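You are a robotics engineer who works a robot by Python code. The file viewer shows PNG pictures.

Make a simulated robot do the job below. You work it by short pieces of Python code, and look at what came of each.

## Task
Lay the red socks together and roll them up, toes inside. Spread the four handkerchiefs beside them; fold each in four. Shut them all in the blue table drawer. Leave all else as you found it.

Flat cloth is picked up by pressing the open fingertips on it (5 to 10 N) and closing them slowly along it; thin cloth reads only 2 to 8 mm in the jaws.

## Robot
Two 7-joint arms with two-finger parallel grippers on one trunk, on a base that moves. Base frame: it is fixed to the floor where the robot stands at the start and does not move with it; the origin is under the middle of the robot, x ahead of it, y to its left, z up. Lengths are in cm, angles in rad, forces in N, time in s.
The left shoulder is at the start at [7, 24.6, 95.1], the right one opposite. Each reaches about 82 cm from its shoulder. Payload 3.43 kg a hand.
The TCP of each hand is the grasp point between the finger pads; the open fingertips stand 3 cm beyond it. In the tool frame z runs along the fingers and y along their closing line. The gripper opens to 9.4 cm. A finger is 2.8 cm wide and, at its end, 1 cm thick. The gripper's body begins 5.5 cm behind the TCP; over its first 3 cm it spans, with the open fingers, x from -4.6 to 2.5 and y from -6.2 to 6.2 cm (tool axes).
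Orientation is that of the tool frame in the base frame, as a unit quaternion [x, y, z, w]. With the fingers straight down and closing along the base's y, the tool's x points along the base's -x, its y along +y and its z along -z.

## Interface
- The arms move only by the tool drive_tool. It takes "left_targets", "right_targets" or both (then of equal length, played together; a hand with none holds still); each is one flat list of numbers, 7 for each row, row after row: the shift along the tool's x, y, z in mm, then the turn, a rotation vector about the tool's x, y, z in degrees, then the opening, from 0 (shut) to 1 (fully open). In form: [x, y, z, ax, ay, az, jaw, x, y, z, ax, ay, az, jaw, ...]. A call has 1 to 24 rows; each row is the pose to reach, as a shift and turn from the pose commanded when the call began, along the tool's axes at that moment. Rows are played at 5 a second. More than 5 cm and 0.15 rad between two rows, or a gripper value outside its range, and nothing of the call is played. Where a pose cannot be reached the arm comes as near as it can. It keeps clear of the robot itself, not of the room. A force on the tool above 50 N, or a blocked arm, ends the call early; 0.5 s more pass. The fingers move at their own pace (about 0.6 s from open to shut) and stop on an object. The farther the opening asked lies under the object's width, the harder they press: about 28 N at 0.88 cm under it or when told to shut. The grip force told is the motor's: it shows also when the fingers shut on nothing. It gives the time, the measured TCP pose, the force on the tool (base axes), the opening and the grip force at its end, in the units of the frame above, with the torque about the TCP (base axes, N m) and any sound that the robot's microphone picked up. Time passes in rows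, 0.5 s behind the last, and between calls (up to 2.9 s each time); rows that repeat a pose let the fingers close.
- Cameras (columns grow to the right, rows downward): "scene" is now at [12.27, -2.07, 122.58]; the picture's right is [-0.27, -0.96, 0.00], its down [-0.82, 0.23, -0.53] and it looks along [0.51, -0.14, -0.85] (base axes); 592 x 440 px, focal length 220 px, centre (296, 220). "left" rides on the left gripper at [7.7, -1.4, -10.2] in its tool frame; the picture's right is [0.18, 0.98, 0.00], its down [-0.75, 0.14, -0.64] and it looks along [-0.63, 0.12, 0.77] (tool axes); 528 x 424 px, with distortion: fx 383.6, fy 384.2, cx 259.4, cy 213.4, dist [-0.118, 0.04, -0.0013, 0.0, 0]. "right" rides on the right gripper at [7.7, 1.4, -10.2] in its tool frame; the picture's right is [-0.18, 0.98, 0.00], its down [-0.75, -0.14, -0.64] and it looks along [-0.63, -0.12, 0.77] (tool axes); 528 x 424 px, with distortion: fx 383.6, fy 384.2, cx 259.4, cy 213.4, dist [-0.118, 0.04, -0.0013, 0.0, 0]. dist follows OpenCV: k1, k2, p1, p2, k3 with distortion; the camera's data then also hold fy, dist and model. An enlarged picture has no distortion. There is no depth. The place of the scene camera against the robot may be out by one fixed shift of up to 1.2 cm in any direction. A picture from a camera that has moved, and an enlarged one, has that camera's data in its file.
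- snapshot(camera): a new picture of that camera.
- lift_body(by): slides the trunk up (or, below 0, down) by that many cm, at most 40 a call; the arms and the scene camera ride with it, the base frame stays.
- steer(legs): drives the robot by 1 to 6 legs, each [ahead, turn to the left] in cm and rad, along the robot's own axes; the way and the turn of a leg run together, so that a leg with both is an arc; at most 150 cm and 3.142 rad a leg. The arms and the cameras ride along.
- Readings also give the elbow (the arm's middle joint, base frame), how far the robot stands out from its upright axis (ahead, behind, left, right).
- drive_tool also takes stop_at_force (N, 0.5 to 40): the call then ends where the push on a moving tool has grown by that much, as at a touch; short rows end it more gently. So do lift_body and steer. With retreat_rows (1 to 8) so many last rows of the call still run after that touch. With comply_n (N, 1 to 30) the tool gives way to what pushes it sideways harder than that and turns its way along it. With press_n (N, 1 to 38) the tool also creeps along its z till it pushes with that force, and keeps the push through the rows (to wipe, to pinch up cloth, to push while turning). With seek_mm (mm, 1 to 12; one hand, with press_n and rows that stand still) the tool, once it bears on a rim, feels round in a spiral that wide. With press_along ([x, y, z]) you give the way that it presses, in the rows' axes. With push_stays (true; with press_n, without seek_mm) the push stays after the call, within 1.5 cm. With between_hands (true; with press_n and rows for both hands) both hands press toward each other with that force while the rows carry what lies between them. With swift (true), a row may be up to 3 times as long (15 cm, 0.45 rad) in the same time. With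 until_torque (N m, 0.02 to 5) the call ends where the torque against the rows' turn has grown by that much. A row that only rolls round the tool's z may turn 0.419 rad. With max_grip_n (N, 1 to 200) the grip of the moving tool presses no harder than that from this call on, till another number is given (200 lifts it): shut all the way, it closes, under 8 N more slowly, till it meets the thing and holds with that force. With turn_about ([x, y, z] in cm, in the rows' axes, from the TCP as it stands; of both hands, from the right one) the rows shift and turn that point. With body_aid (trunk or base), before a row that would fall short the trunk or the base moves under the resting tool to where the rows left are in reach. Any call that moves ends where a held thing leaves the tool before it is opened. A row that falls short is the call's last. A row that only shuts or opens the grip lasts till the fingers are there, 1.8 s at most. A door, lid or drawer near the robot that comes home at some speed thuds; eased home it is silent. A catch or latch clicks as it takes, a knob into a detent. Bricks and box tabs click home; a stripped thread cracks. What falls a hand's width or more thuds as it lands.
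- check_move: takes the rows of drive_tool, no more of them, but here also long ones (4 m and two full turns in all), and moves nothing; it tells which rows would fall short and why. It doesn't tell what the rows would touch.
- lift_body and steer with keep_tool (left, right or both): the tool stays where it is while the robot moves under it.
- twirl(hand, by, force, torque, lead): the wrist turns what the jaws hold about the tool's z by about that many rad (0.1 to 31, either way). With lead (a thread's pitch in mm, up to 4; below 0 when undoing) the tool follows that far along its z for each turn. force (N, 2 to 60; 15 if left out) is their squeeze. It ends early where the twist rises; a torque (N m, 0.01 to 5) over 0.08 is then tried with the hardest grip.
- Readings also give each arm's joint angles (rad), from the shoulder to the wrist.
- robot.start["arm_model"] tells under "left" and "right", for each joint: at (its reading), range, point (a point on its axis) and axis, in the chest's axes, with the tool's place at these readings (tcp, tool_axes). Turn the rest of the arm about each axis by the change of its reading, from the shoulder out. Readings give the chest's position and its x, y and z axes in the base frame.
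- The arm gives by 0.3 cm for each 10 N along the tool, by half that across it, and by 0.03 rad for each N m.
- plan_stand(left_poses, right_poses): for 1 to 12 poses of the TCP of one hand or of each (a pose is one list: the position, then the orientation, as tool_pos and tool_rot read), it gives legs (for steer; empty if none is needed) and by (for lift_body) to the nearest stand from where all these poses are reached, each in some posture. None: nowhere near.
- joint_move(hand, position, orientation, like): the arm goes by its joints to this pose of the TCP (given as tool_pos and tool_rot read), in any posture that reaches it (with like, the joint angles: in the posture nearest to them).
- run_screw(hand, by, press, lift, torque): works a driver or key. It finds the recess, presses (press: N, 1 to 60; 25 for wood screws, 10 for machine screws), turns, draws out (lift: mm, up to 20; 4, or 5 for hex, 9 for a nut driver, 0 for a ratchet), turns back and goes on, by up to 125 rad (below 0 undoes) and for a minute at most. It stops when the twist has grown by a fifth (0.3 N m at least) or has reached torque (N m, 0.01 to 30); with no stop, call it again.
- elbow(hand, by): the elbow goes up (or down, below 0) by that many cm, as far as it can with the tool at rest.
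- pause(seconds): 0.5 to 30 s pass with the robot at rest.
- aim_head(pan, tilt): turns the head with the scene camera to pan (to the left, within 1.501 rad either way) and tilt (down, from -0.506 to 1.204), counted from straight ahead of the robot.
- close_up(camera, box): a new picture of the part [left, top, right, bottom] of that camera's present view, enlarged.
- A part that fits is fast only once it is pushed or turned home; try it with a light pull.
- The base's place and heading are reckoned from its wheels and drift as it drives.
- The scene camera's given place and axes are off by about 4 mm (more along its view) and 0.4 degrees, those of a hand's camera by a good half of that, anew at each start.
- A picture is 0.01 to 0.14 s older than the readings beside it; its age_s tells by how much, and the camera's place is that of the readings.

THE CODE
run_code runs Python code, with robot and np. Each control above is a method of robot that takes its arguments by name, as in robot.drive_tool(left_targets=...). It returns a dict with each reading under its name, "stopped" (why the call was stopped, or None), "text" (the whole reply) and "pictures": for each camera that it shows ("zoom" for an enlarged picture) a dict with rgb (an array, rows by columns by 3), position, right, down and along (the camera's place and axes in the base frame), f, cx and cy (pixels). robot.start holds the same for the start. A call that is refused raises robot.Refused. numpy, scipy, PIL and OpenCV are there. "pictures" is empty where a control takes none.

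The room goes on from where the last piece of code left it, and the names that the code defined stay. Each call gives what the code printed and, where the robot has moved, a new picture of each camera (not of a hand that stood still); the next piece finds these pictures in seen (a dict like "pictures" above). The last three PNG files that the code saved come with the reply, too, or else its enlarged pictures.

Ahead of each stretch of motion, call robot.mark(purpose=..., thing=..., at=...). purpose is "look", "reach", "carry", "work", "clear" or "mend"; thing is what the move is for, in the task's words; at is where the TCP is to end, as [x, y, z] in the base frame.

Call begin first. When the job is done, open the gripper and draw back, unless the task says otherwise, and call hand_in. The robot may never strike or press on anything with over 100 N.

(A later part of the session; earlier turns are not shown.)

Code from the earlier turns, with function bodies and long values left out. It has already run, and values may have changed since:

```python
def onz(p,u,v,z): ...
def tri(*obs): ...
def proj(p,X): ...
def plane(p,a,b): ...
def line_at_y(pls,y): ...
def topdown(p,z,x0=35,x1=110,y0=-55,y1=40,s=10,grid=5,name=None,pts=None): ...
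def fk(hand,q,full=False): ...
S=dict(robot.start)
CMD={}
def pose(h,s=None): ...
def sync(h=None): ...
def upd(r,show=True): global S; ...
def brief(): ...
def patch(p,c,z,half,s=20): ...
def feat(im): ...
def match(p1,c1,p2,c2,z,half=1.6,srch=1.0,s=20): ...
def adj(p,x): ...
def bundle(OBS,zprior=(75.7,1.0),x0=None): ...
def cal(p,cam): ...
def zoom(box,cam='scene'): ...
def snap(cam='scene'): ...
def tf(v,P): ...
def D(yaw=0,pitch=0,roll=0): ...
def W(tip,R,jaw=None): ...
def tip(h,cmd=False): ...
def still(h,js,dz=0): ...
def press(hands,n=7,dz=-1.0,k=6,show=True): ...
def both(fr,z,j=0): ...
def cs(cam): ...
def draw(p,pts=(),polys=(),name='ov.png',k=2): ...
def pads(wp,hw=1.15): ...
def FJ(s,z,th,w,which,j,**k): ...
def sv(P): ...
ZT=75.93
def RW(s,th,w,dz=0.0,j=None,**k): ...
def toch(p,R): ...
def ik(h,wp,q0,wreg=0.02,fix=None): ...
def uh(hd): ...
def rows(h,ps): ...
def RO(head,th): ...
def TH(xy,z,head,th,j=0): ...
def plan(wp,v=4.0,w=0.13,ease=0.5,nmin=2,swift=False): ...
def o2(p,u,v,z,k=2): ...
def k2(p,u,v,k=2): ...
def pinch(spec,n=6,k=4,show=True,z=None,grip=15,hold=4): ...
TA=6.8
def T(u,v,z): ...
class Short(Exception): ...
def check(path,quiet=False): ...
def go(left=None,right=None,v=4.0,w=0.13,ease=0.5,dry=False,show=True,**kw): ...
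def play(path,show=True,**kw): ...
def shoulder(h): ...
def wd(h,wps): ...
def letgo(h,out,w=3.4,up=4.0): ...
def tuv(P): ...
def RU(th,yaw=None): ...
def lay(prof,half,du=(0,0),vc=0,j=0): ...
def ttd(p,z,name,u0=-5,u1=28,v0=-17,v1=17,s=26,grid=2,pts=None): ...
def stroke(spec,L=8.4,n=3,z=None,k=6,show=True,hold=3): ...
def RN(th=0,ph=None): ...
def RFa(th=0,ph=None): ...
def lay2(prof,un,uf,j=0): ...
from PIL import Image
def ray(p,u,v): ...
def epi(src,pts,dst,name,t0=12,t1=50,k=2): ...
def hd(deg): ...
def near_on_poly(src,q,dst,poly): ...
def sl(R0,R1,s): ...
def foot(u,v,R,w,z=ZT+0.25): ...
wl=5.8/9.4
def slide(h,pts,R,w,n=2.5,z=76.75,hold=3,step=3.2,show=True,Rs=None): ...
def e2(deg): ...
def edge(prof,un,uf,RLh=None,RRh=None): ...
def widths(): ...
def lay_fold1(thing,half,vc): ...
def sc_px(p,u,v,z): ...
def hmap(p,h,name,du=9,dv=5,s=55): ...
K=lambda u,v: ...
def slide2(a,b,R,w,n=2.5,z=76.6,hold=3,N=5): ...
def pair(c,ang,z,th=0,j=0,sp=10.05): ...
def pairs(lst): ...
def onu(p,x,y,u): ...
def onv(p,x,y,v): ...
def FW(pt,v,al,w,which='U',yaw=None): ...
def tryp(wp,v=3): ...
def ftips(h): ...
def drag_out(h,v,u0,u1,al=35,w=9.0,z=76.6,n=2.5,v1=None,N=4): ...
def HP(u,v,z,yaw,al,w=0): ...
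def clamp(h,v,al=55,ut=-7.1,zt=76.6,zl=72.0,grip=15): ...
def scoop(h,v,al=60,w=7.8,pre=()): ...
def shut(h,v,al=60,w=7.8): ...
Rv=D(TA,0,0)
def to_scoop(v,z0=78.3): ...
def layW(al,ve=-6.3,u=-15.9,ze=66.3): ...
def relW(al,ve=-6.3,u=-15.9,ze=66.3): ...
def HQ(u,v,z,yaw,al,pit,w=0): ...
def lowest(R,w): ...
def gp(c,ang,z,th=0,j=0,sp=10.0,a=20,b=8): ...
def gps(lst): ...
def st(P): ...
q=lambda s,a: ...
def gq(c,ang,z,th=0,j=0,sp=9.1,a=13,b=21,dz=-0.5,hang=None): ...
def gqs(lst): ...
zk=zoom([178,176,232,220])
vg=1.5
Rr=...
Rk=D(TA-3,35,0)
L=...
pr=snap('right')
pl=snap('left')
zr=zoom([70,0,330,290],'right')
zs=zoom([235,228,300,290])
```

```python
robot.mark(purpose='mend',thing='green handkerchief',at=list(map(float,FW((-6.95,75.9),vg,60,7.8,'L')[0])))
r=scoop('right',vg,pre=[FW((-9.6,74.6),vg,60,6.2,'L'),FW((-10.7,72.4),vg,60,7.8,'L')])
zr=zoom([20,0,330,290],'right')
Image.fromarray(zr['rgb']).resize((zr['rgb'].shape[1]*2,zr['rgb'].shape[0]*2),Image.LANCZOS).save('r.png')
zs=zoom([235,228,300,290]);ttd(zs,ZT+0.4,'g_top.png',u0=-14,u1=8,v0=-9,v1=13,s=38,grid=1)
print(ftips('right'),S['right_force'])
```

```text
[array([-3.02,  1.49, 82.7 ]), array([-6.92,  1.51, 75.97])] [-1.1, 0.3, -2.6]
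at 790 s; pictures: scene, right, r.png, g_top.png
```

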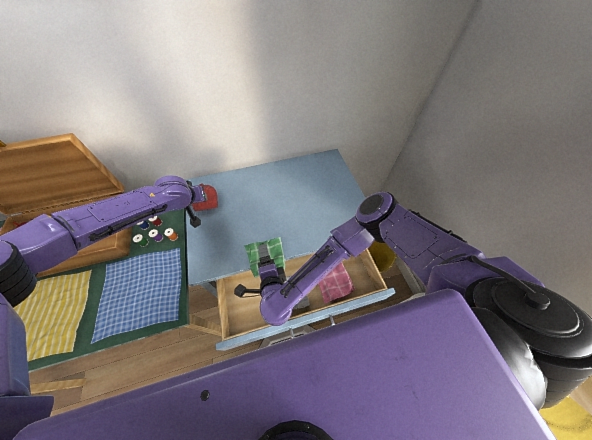

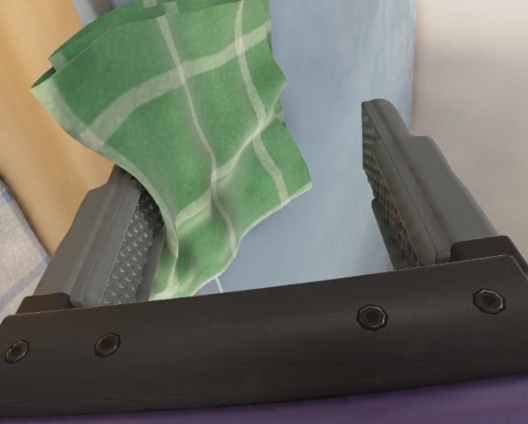

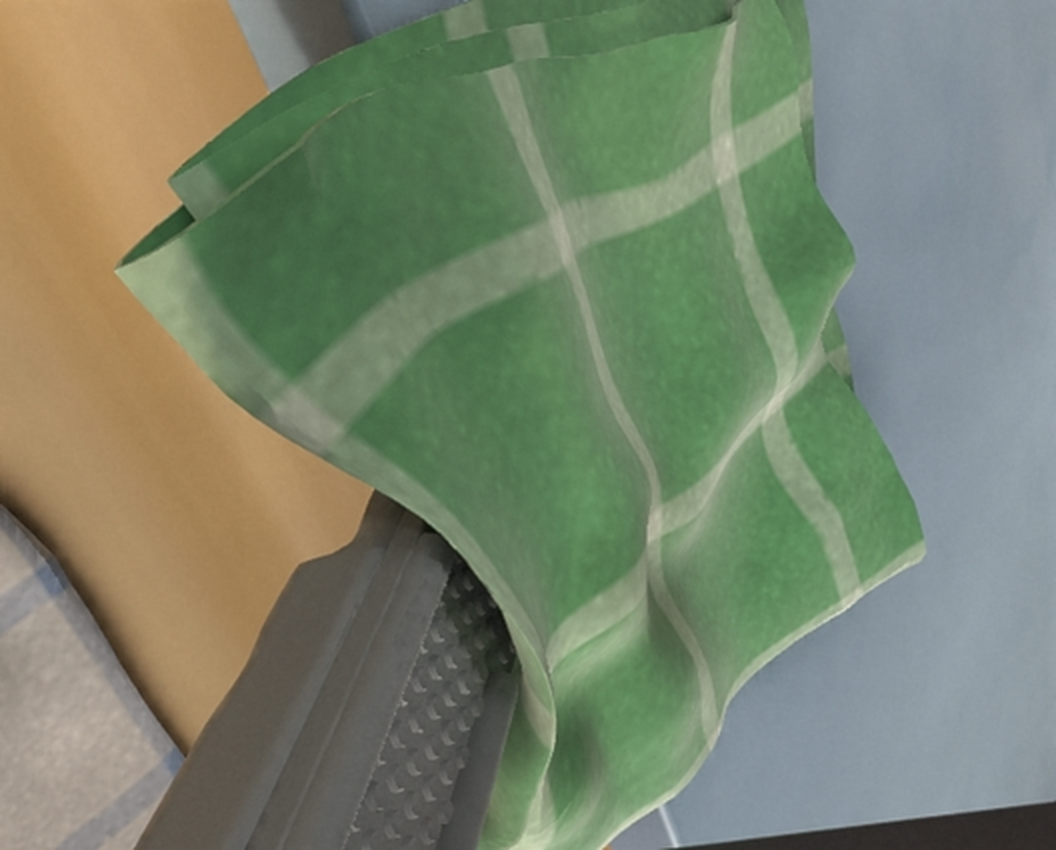

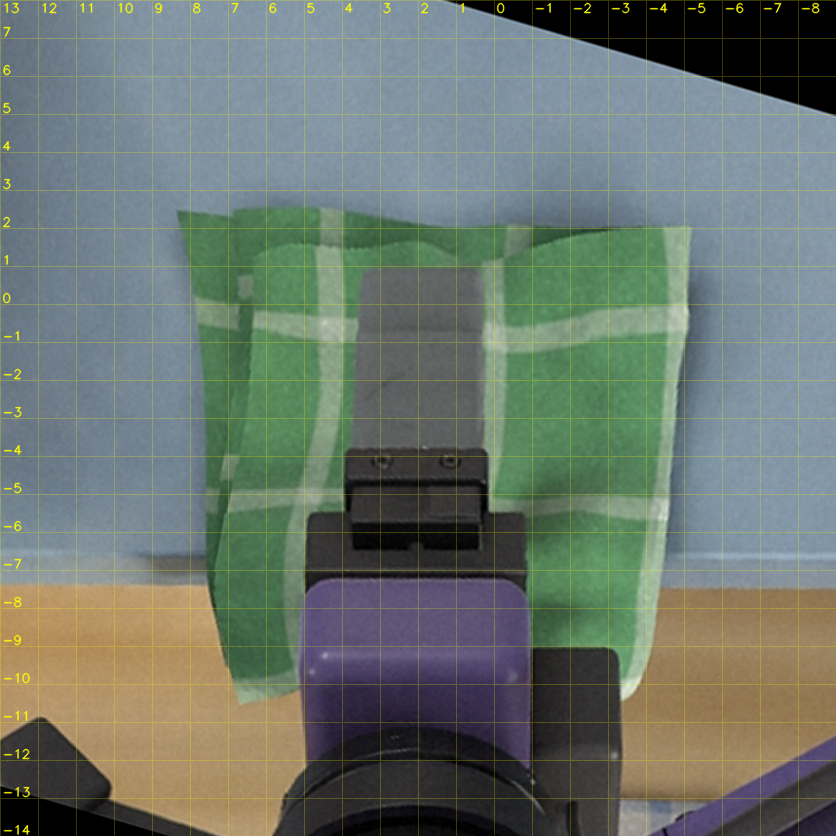

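```python
robot.mark(purpose='reach',thing='green handkerchief',at=list(map(float,FW((-7.65,76.4),vg,60,0,'C')[0])))
ps=[FW(p_,vg,60,w_,'L') for p_,w_ in (((-7.45,75.75),6.6),((-7.7,75.85),4.8),((-7.7,76.0),3.0),((-7.7,76.1),1.3))]+[FW((-7.65,76.35),vg,60,0,'C')]*3
play({'right':ps},True)
zr=zoom([100,0,430,280],'right')
Image.fromarray(zr['rgb']).resize((zr['rgb'].shape[1]*2,zr['rgb'].shape[0]*2),Image.LANCZOS).save('r.png')
zs=zoom([235,228,300,290]);ttd(zs,ZT+0.4,'g_top.png',u0=-14,u1=8,v0=-9,v1=13,s=38,grid=1)
print(widths())
```

```text
t 791.9 stopped: None
  left pos [71.31 20.22 87.47] z [ 0.57  0.04 -0.82] y [-0.07  1.    0.  ] F [-1.3 -2.3 -1.8] w 3.89 gf 0.0 q [ 1.46  0.57  1.16  1.34 -1.96 -0.83  1.36]
  right pos [43.66 -1.7  77.87] z [ 0.86  0.1  -0.5 ] y [0.5  0.06 0.87] F [-0.8  0.5 -2.5] w 0.59 gf 28.0 q [ 1.    0.15  0.91  1.74 -0.81  2.02 -0.03]
(3.89, 0.59)
at 794 s; pictures: scene, right, r.png, g_top.png
```

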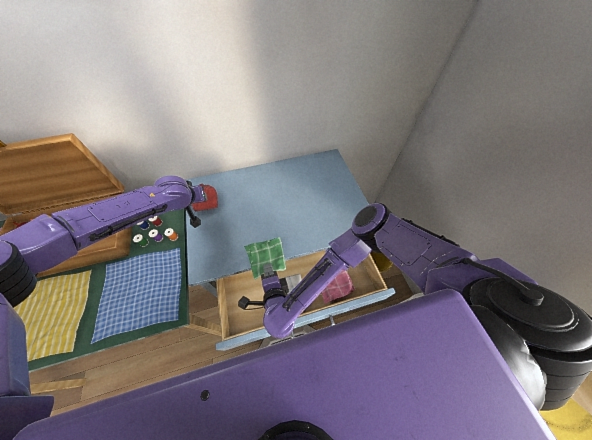

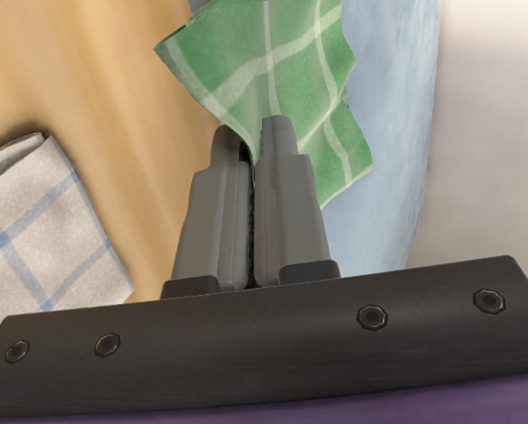

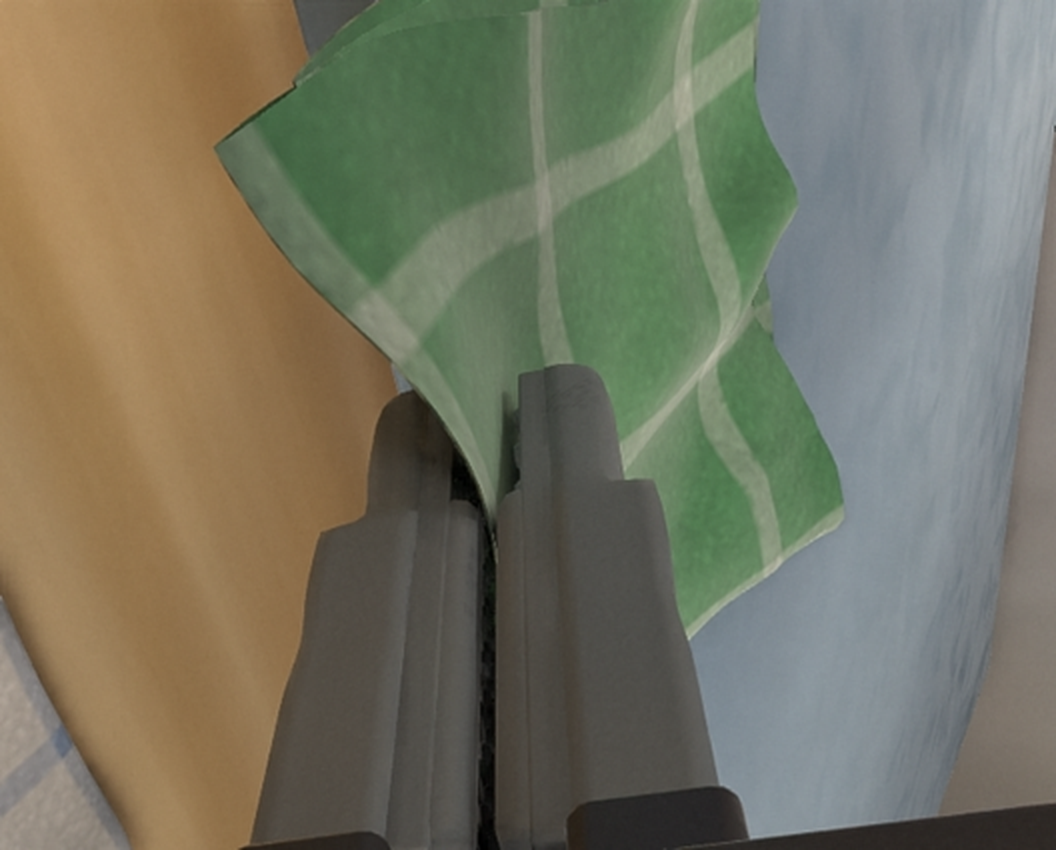

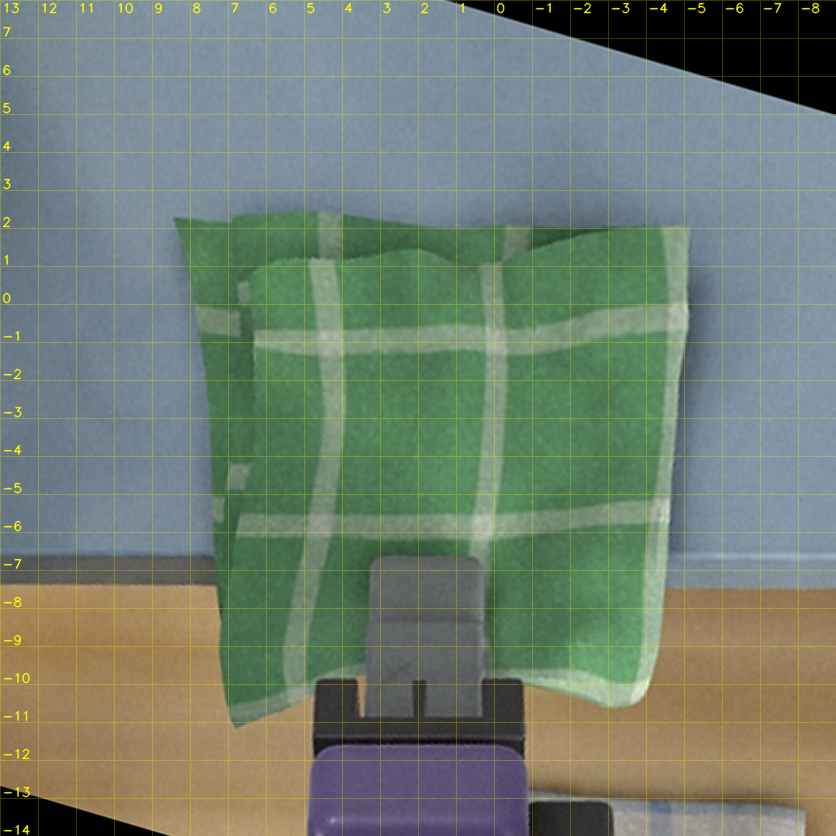

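```python
robot.mark(purpose='mend',thing='green handkerchief',at=list(map(float,FW((-8.55,76.1),vg,60,0,'C')[0])))
ps=[FW((-7.65,76.35),vg,60,1.0,'C'),FW((-7.7,76.35),vg,60,2.0,'C'),FW((-8.1,76.35),vg,60,2.0,'C'),FW((-8.55,76.3),vg,60,2.0,'C'),FW((-8.6,76.25),vg,60,1.2,'C')]+[FW((-8.6,76.2),vg,60,0,'C')]*3
play({'right':ps},True)
zr=zoom([100,0,430,280],'right')
Image.fromarray(zr['rgb']).resize((zr['rgb'].shape[1]*2,zr['rgb'].shape[0]*2),Image.LANCZOS).save('r.png')
zs=zoom([235,228,300,290]);ttd(zs,ZT+0.4,'g_top.png',u0=-14,u1=8,v0=-9,v1=13,s=38,grid=1)
print(widths())
```

```text
t 797.2 stopped: None
  left pos [71.3  20.22 87.48] z [ 0.57  0.04 -0.82] y [-0.07  1.    0.  ] F [-1.  -2.4 -1.8] w 3.89 gf 0.0 q [ 1.46  0.57  1.16  1.34 -1.96 -0.83  1.36]
  right pos [42.72 -1.84 77.8 ] z [ 0.86  0.1  -0.5 ] y [0.5  0.06 0.86] F [-0.9  0.9 -2.3] w 0.22 gf 27.9 q [ 0.99  0.14  0.89  1.75 -0.83  2.06 -0.04]
(3.89, 0.22)
at 797 s; pictures: scene, right, r.png, g_top.png
```

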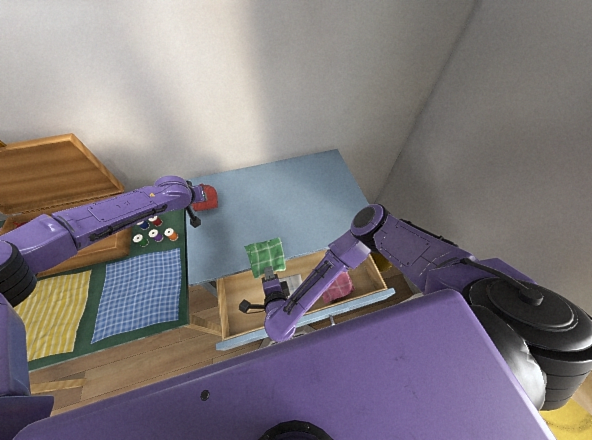

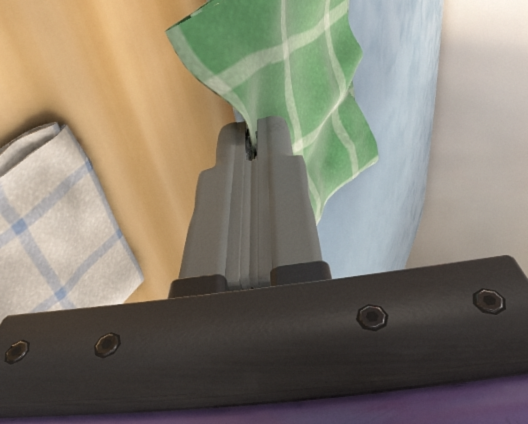

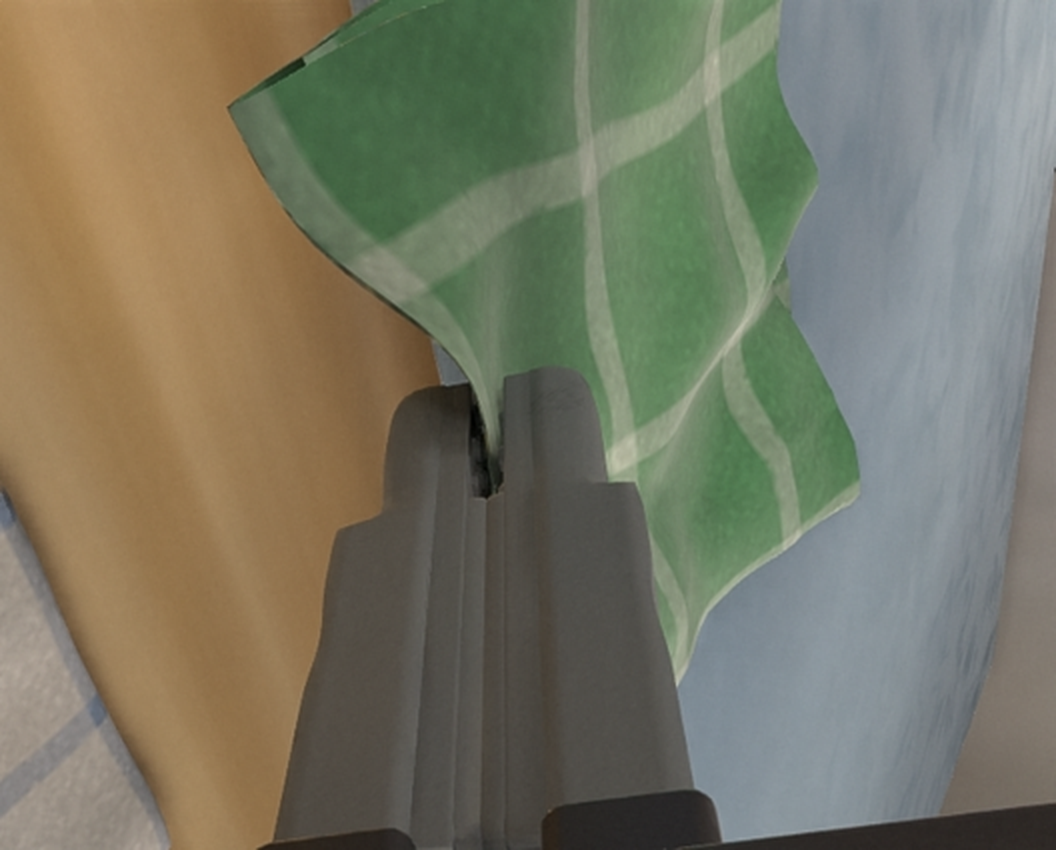

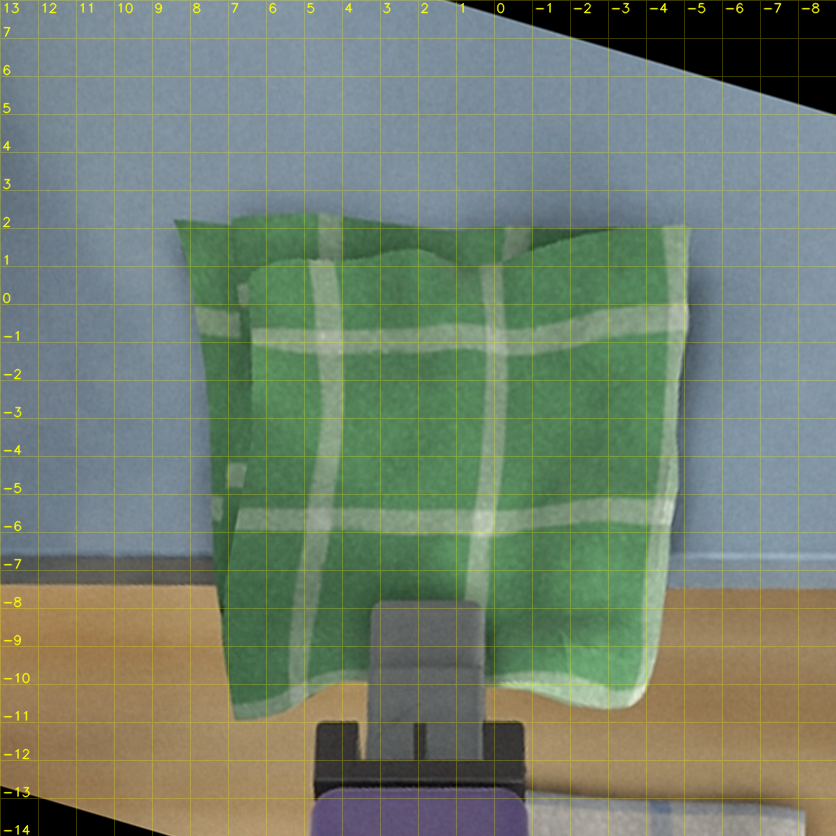

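```python
Rr=[HP(-10,vg,79.4,0,49),HP(-12.6,vg+0.5,84.8,0,30),HP(-14.8,vg+2,85.2,30,12),HP(-15.9,vg+4.5,82.5,68,3),HP(-15.9,7.6,79.4,90,2)]
print(wd('right',Rr))
robot.mark(purpose='carry',thing='green handkerchief',at=list(map(float,HP(-15.9,-6.6,67.9,90,20)[0])))
go(right=Rr,v=[2.2,2.8,2.8,2.8,2.2],w=0.12)
zr=snap('right');Image.fromarray(zr['rgb']).resize((1056,848),Image.LANCZOS).save('r.png')
zs=zoom([215,240,330,335]);Image.fromarray(zs['rgb']).resize((zs['rgb'].shape[1]*2,zs['rgb'].shape[0]*2),Image.LANCZOS).save('s.png')
```

```text
[39.98 35.19 35.83 40.77 43.74]
t 801.7 stopped: None
  left pos [71.31 20.21 87.48] z [ 0.57  0.04 -0.82] y [-0.07  1.    0.  ] F [-0.9 -2.3 -1.8] w 3.89 gf 0.1 q [ 1.46  0.57  1.16  1.34 -1.96 -0.83  1.36]
  right pos [37.37  3.57 82.43] z [-0.01  0.03 -1.  ] y [-0.12  0.99  0.03] F [ 0.1  1.3 -0.7] w 0.22 gf 27.8 q [ 1.23  0.16  1.24  1.79  0.7   1.49 -1.83]
at 802 s; pictures: scene, right, r.png, s.png
```

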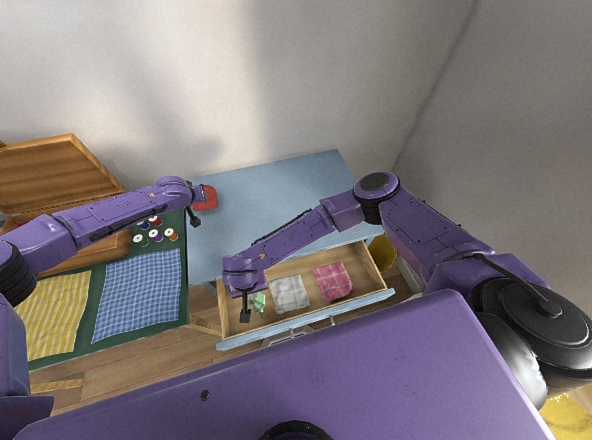

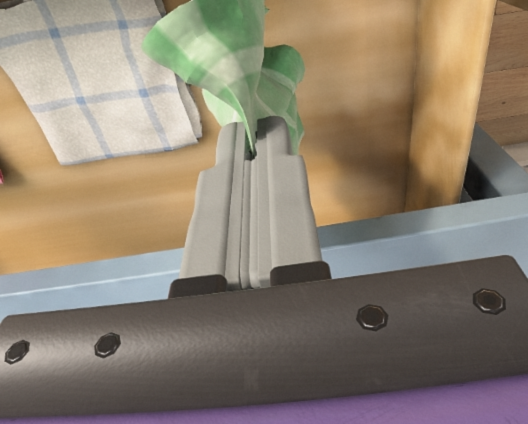

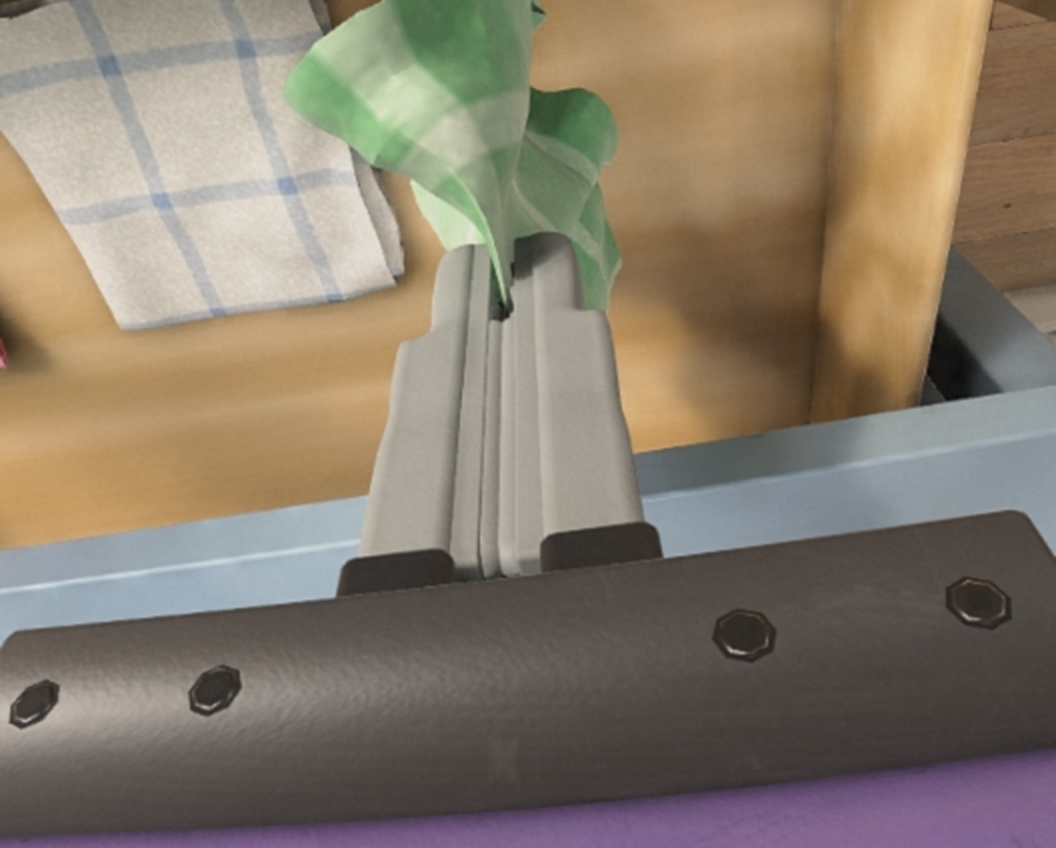

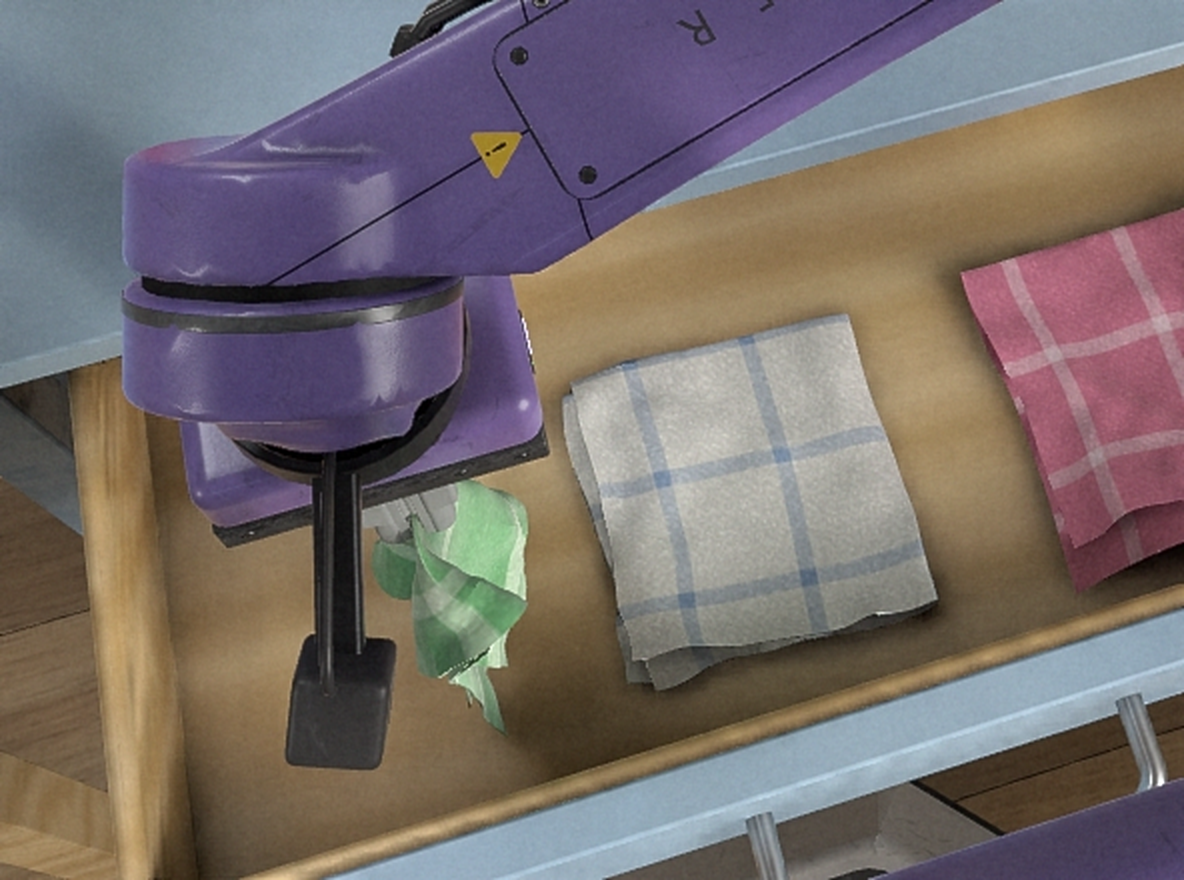

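```python
X,e=tri(k2(zr,285,92),k2(zs,527,603));print(np.round(tuv(X),2),e)
z2=zoom([120,0,330,170],'right');Image.fromarray(z2['rgb']).resize((z2['rgb'].shape[1]*2,z2['rgb'].shape[0]*2),Image.LANCZOS).save('r.png')
z3=zoom([238,284,280,322]);Image.fromarray(z3['rgb']).resize((z3['rgb'].shape[1]*2,z3['rgb'].shape[0]*2),Image.LANCZOS).save('s.png')
ttd(zs,66.6,'d_top.png',u0=-28,u1=-4,v0=-14,v1=20,s=30,grid=2)
print(tuv(tip('right')),tuv(zr['position']))
```

```text
[-20.59   4.91  80.13] [0.04, 0.04]
[-15.86   7.6   79.43] [-23.46   8.69  92.77]
at 802 s; pictures: r.png, s.png, d_top.png
```

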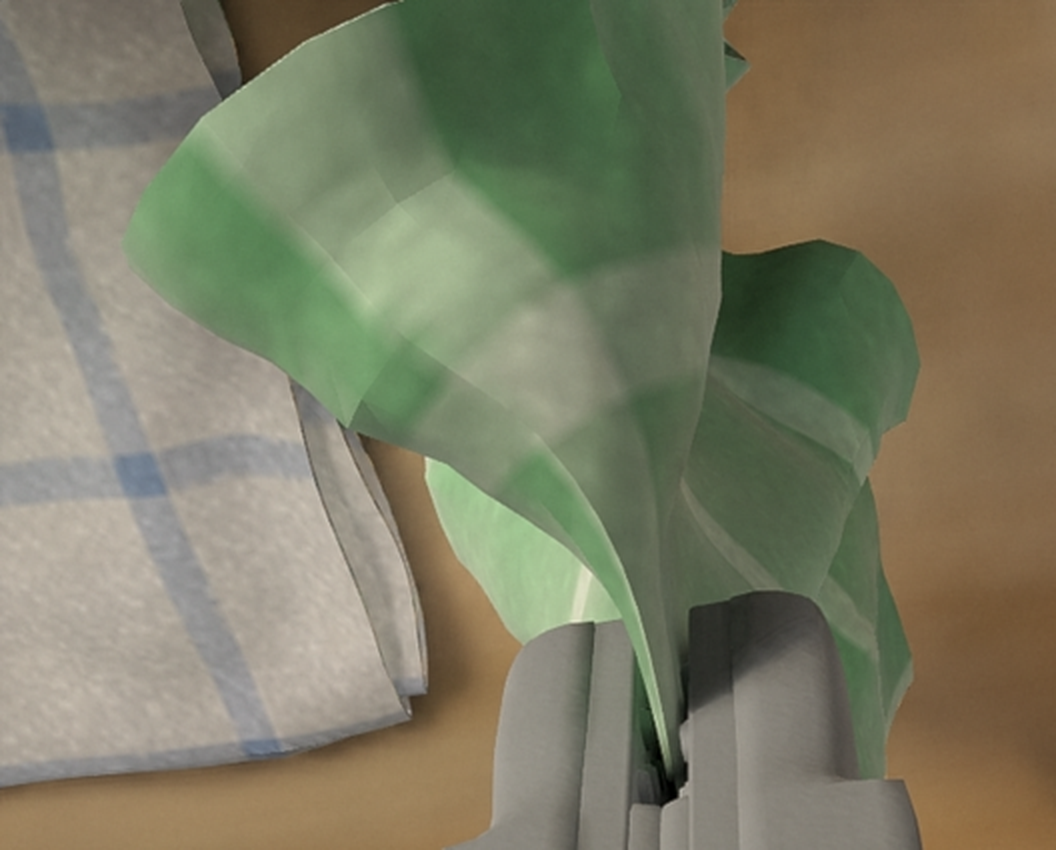

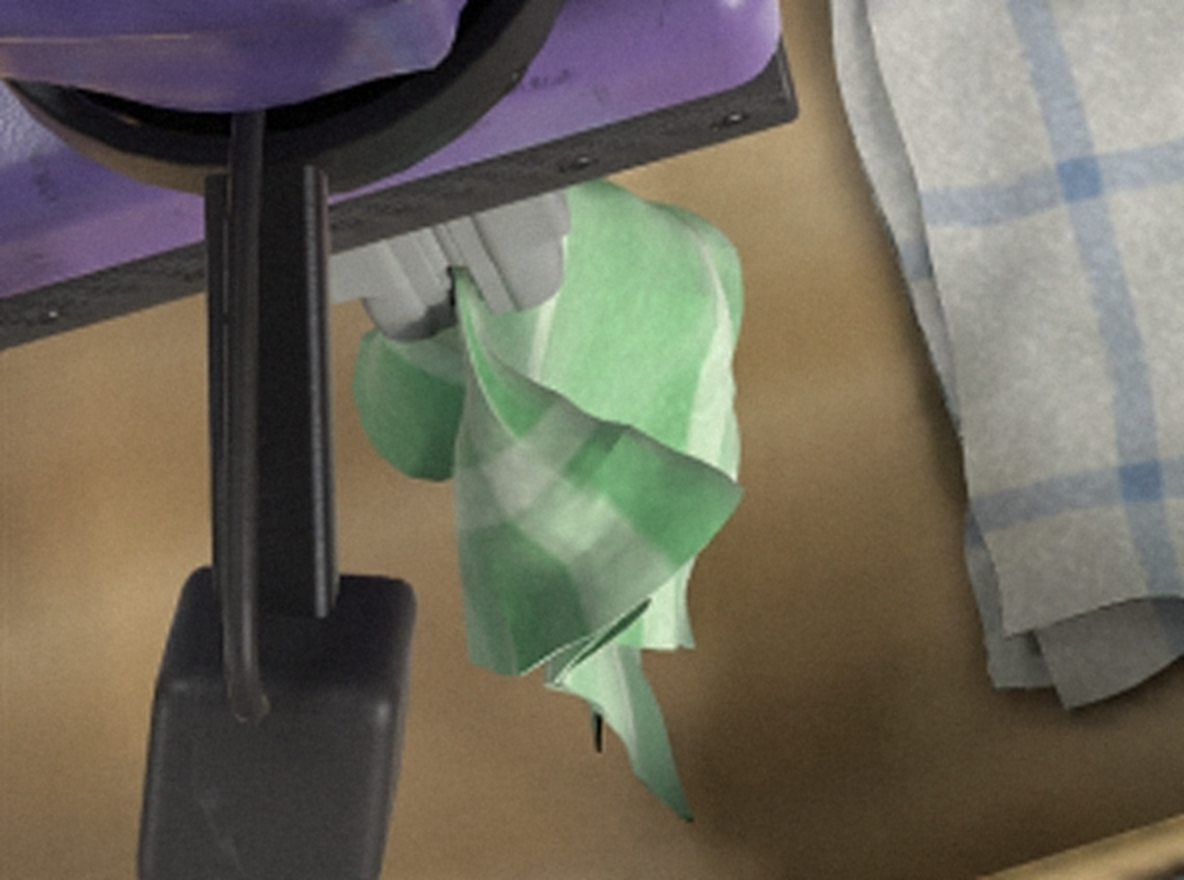

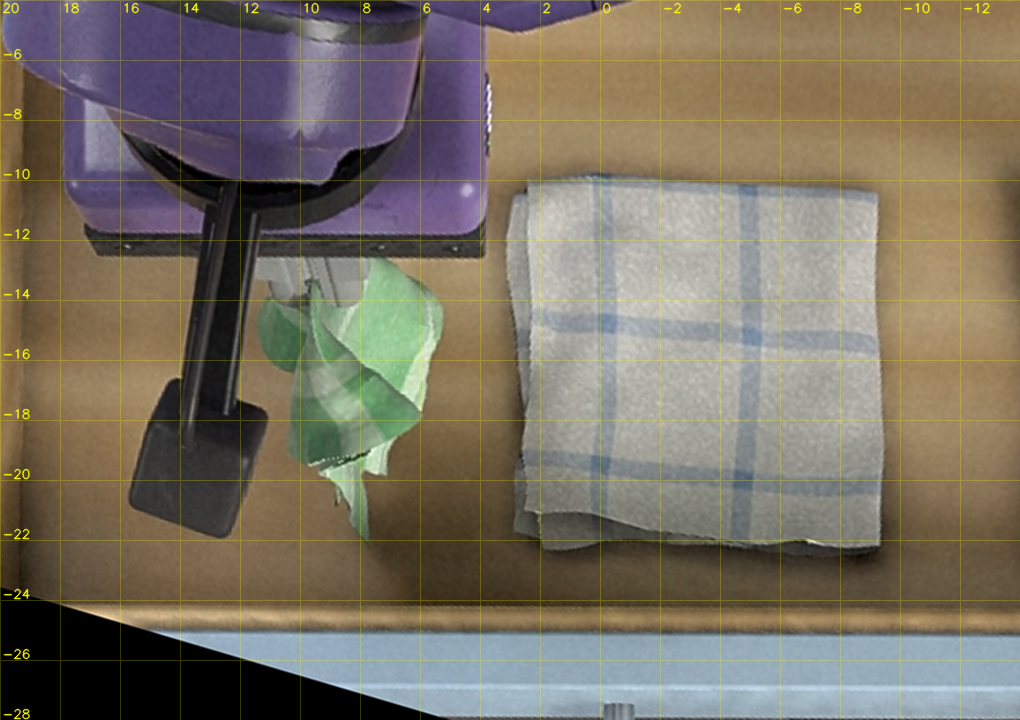

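```python
u_=-16.0
Rr=[HP(u_,6.7,76.4,90,4),HP(u_,3.2,74.4,90,8),HP(u_,-1.1,71.9,90,12),HP(u_,-4.2,69.9,90,17),HP(u_,-5.9,68.7,90,22),HP(u_,-7.0,67.9,90,27)]
robot.mark(purpose='carry',thing='green handkerchief',at=list(map(float,Rr[-1][0])))
go(right=Rr,v=[2.0,2.5,2.5,2.2,1.6,1.1],w=0.12)
zr=snap('right');Image.fromarray(zr['rgb']).resize((1056,848),Image.LANCZOS).save('r.png')
zs=zoom([250,255,340,330]);ttd(zs,67.2,'d_top.png',u0=-28,u1=-4,v0=-18,v1=12,s=34,grid=2)
```

```text
t 805.2 stopped: None
  left pos [71.3  20.2  87.49] z [ 0.57  0.04 -0.82] y [-0.07  1.    0.  ] F [-1.7 -2.4 -2.2] w 3.89 gf 0.2 q [ 1.46  0.58  1.16  1.34 -1.96 -0.83  1.36]
  right pos [ 39.17 -12.22  70.64] z [-0.05  0.45 -0.89] y [-0.1   0.88  0.45] F [-0.9  0.8 -0.8] w 0.22 gf 27.9 q [ 0.93  0.81  1.18  1.84  0.83  0.58 -2.07]
at 805 s; pictures: scene, right, r.png, d_top.png
```

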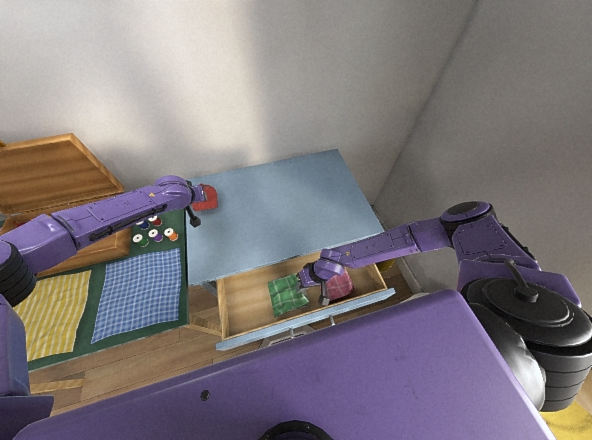

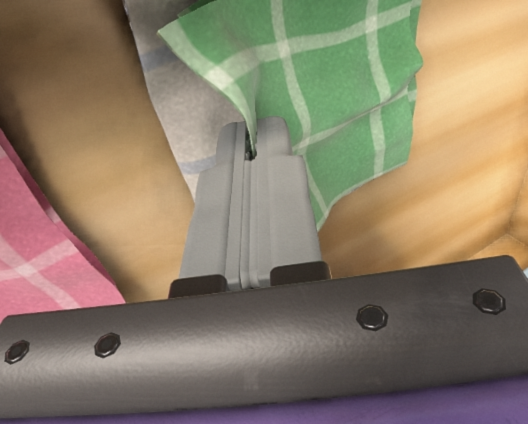

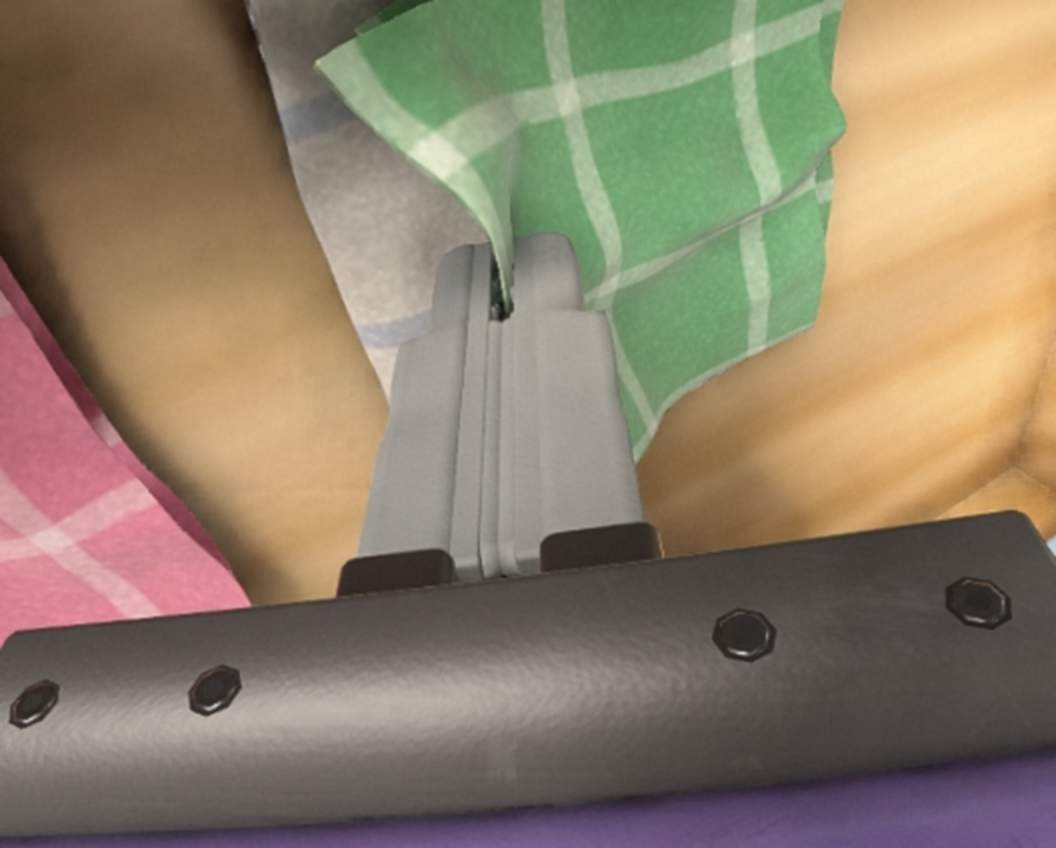

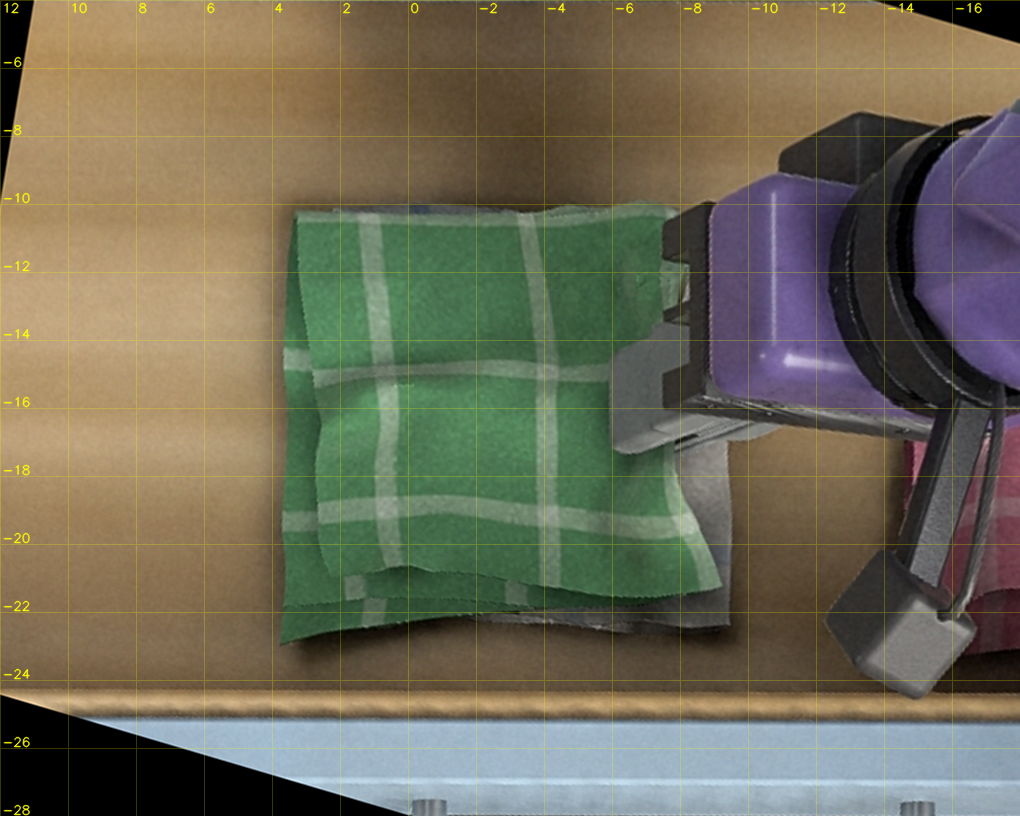

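```python
Rr=relW(27,ve=-7.0,u=-16,ze=67.9)[:3]+[HP(-16.5,-13,77,80,8,3.6),HP(-17.5,-18,81,55,8,3.0)]
Rk=D(TA-3,39,0); kf=np.array([np.cos(np.radians(-3)),np.sin(np.radians(-3))])
k0=np.array([25.9,19.8])+0.9*kf
p0=tuv(tip('left'))
L=[W(T(*(p0[:2]+(k0-p0[:2])*s),p0[2]+(81.8-p0[2])*s**2),sl(CMD['left'][1],Rk,s),4/9.4) for s in (0.08,0.25,0.5,0.8,1.0)]
print(wd('left',[W(T(*k0,77.8),Rk)]))
robot.mark(purpose='clear',thing='green handkerchief',at=list(map(float,Rr[-1][0])))
go(left=L,right=Rr,v=[0.8,1.0,1.5,3,3.5],w=0.13)
zs=zoom([215,250,360,345]);ttd(zs,67.2,'d_top.png',u0=-28,u1=-4,v0=-20,v1=22,s=26,grid=2)
pl=snap('left');Image.fromarray(pl['rgb']).resize((1056,848),Image.LANCZOS).save('l.png')
print(S['left_force'])
```

```text
[59.64]
t 807.9 stopped: None
  left pos [76.41 20.59 84.12] z [ 0.62  0.04 -0.78] y [-0.06  1.    0.  ] F [-1.8 -2.5 -2. ] w 3.89 gf 0.1 q [ 1.34  0.39  1.18  0.97 -1.98 -0.65  1.2 ]
  right pos [ 38.53 -22.3   84.03] z [ 0.07  0.13 -0.99] y [0.47 0.87 0.15] F [-0.2  1.5 -1.2] w 3.03 gf 0.0 q [ 1.19  1.23  1.18  2.4   0.49  1.24 -1.53]
[-1.8, -2.5, -2.0]
at 808 s; pictures: scene, right, left, d_top.png, l.png
```

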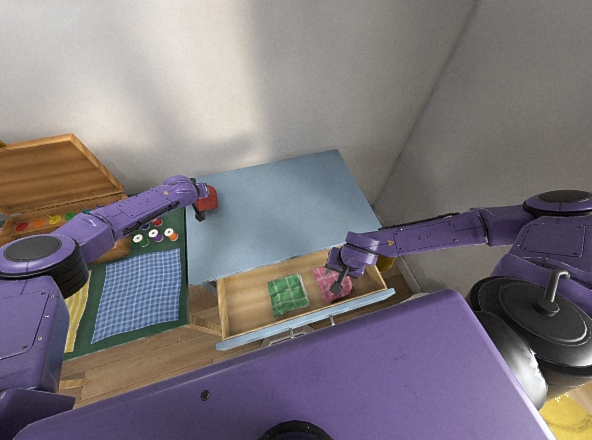

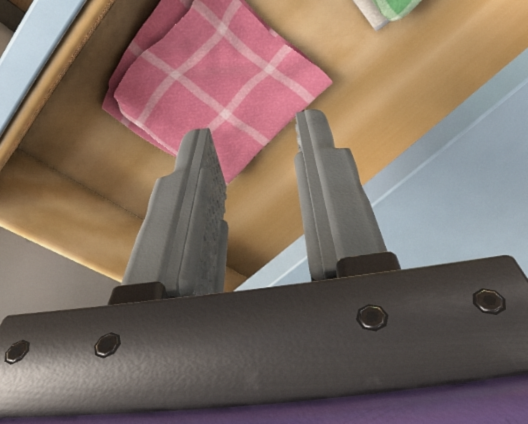

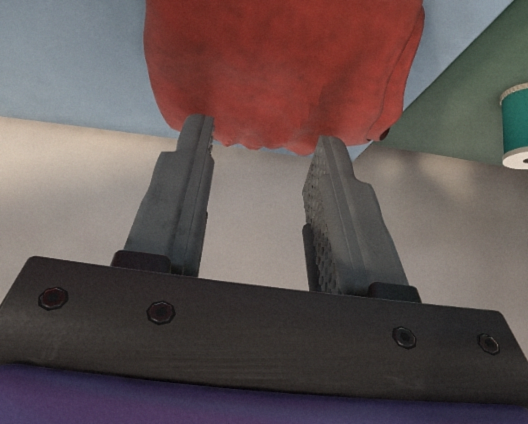

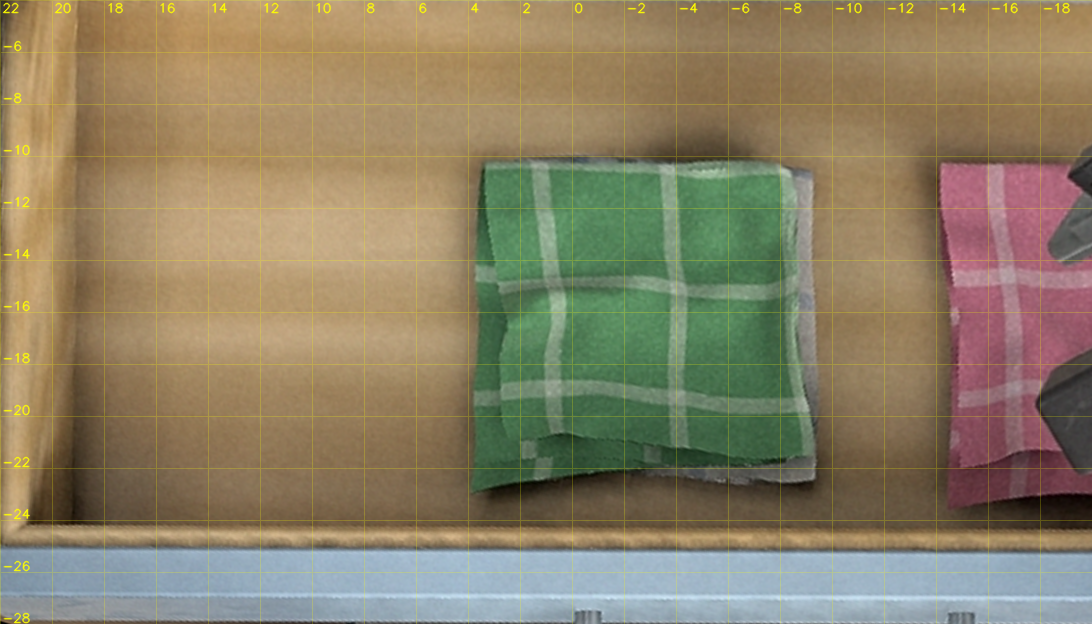

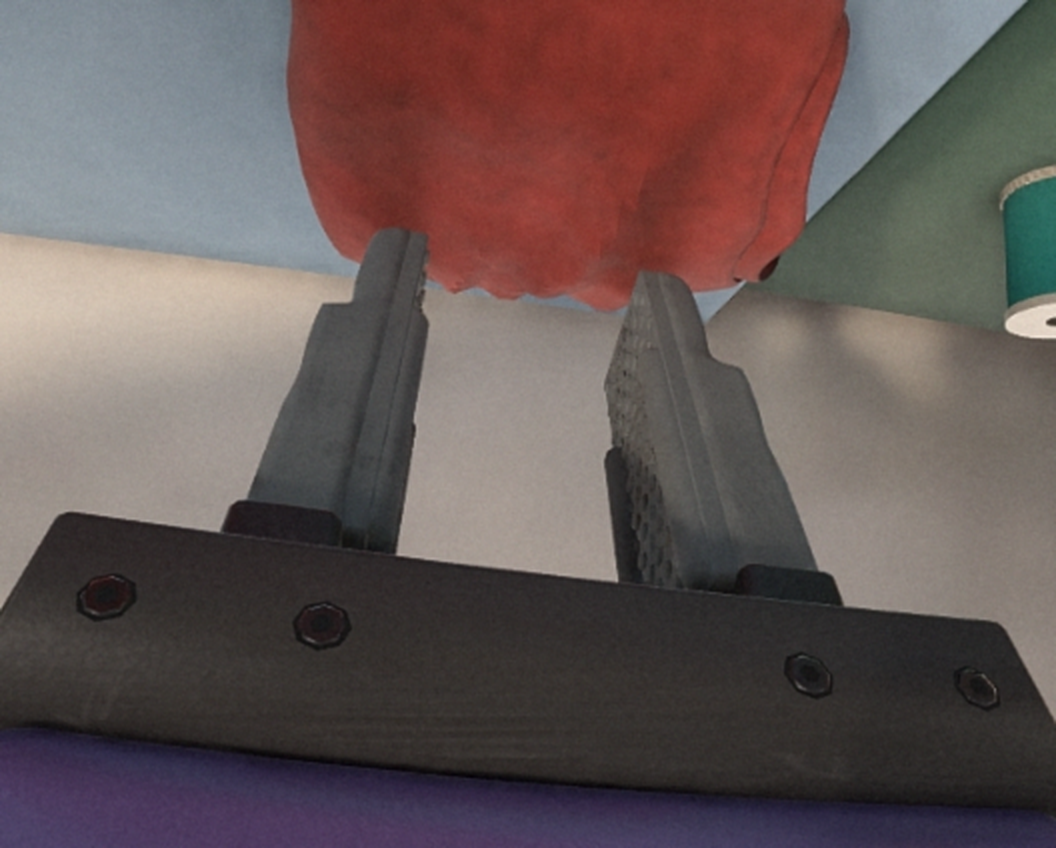

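```python
robot.mark(purpose='reach',thing='red socks',at=list(map(float,W(T(*k0,78),Rk)[0])))
ps=[W(T(*k0,z_),Rk,4/9.4) for z_ in (81,80.2,79.6,79.1,78.7,78.35,78.05,77.8,77.55,77.3,77.1)]
assert check({'left':ps},True)['ok']
r=play({'left':ps},True,stop_at_force=3.5)
print(tuv(tip('left')))
pl=snap('left');Image.fromarray(pl['rgb']).resize((1056,848),Image.LANCZOS).save('l.png')
zk=zoom([175,172,235,222]);Image.fromarray(zk['rgb']).resize((1184,880),Image.LANCZOS).save('s.png')
```

```text
>> ["stopped in row 9 (left hand): the force on the tool changed by as much as was asked; the commanded pose now lies on the row's line, as far along as the tool got"]
t 810.4 stopped: stopped in row 9 (left hand): the force on the tool changed by as much as was asked; the commanded pose now lies on the row's line, as far along as the tool got
  left pos [76.45 20.68 80.76] z [ 0.63  0.04 -0.78] y [-0.07  1.    0.  ] F [-1.7 -2.9  0.6] w 3.89 gf 0.1 q [ 1.28  0.32  1.15  0.83 -1.98 -0.56  1.16]
  right pos [ 38.5  -22.33  83.99] z [ 0.07  0.13 -0.99] y [0.47 0.87 0.14] F [ 0.   1.5 -1.2] w 3.03 gf 0.0 q [ 1.19  1.23  1.18  2.39  0.49  1.24 -1.53]
[26.86 19.77 78.42]
at 811 s; pictures: scene, left, l.png, s.png
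```

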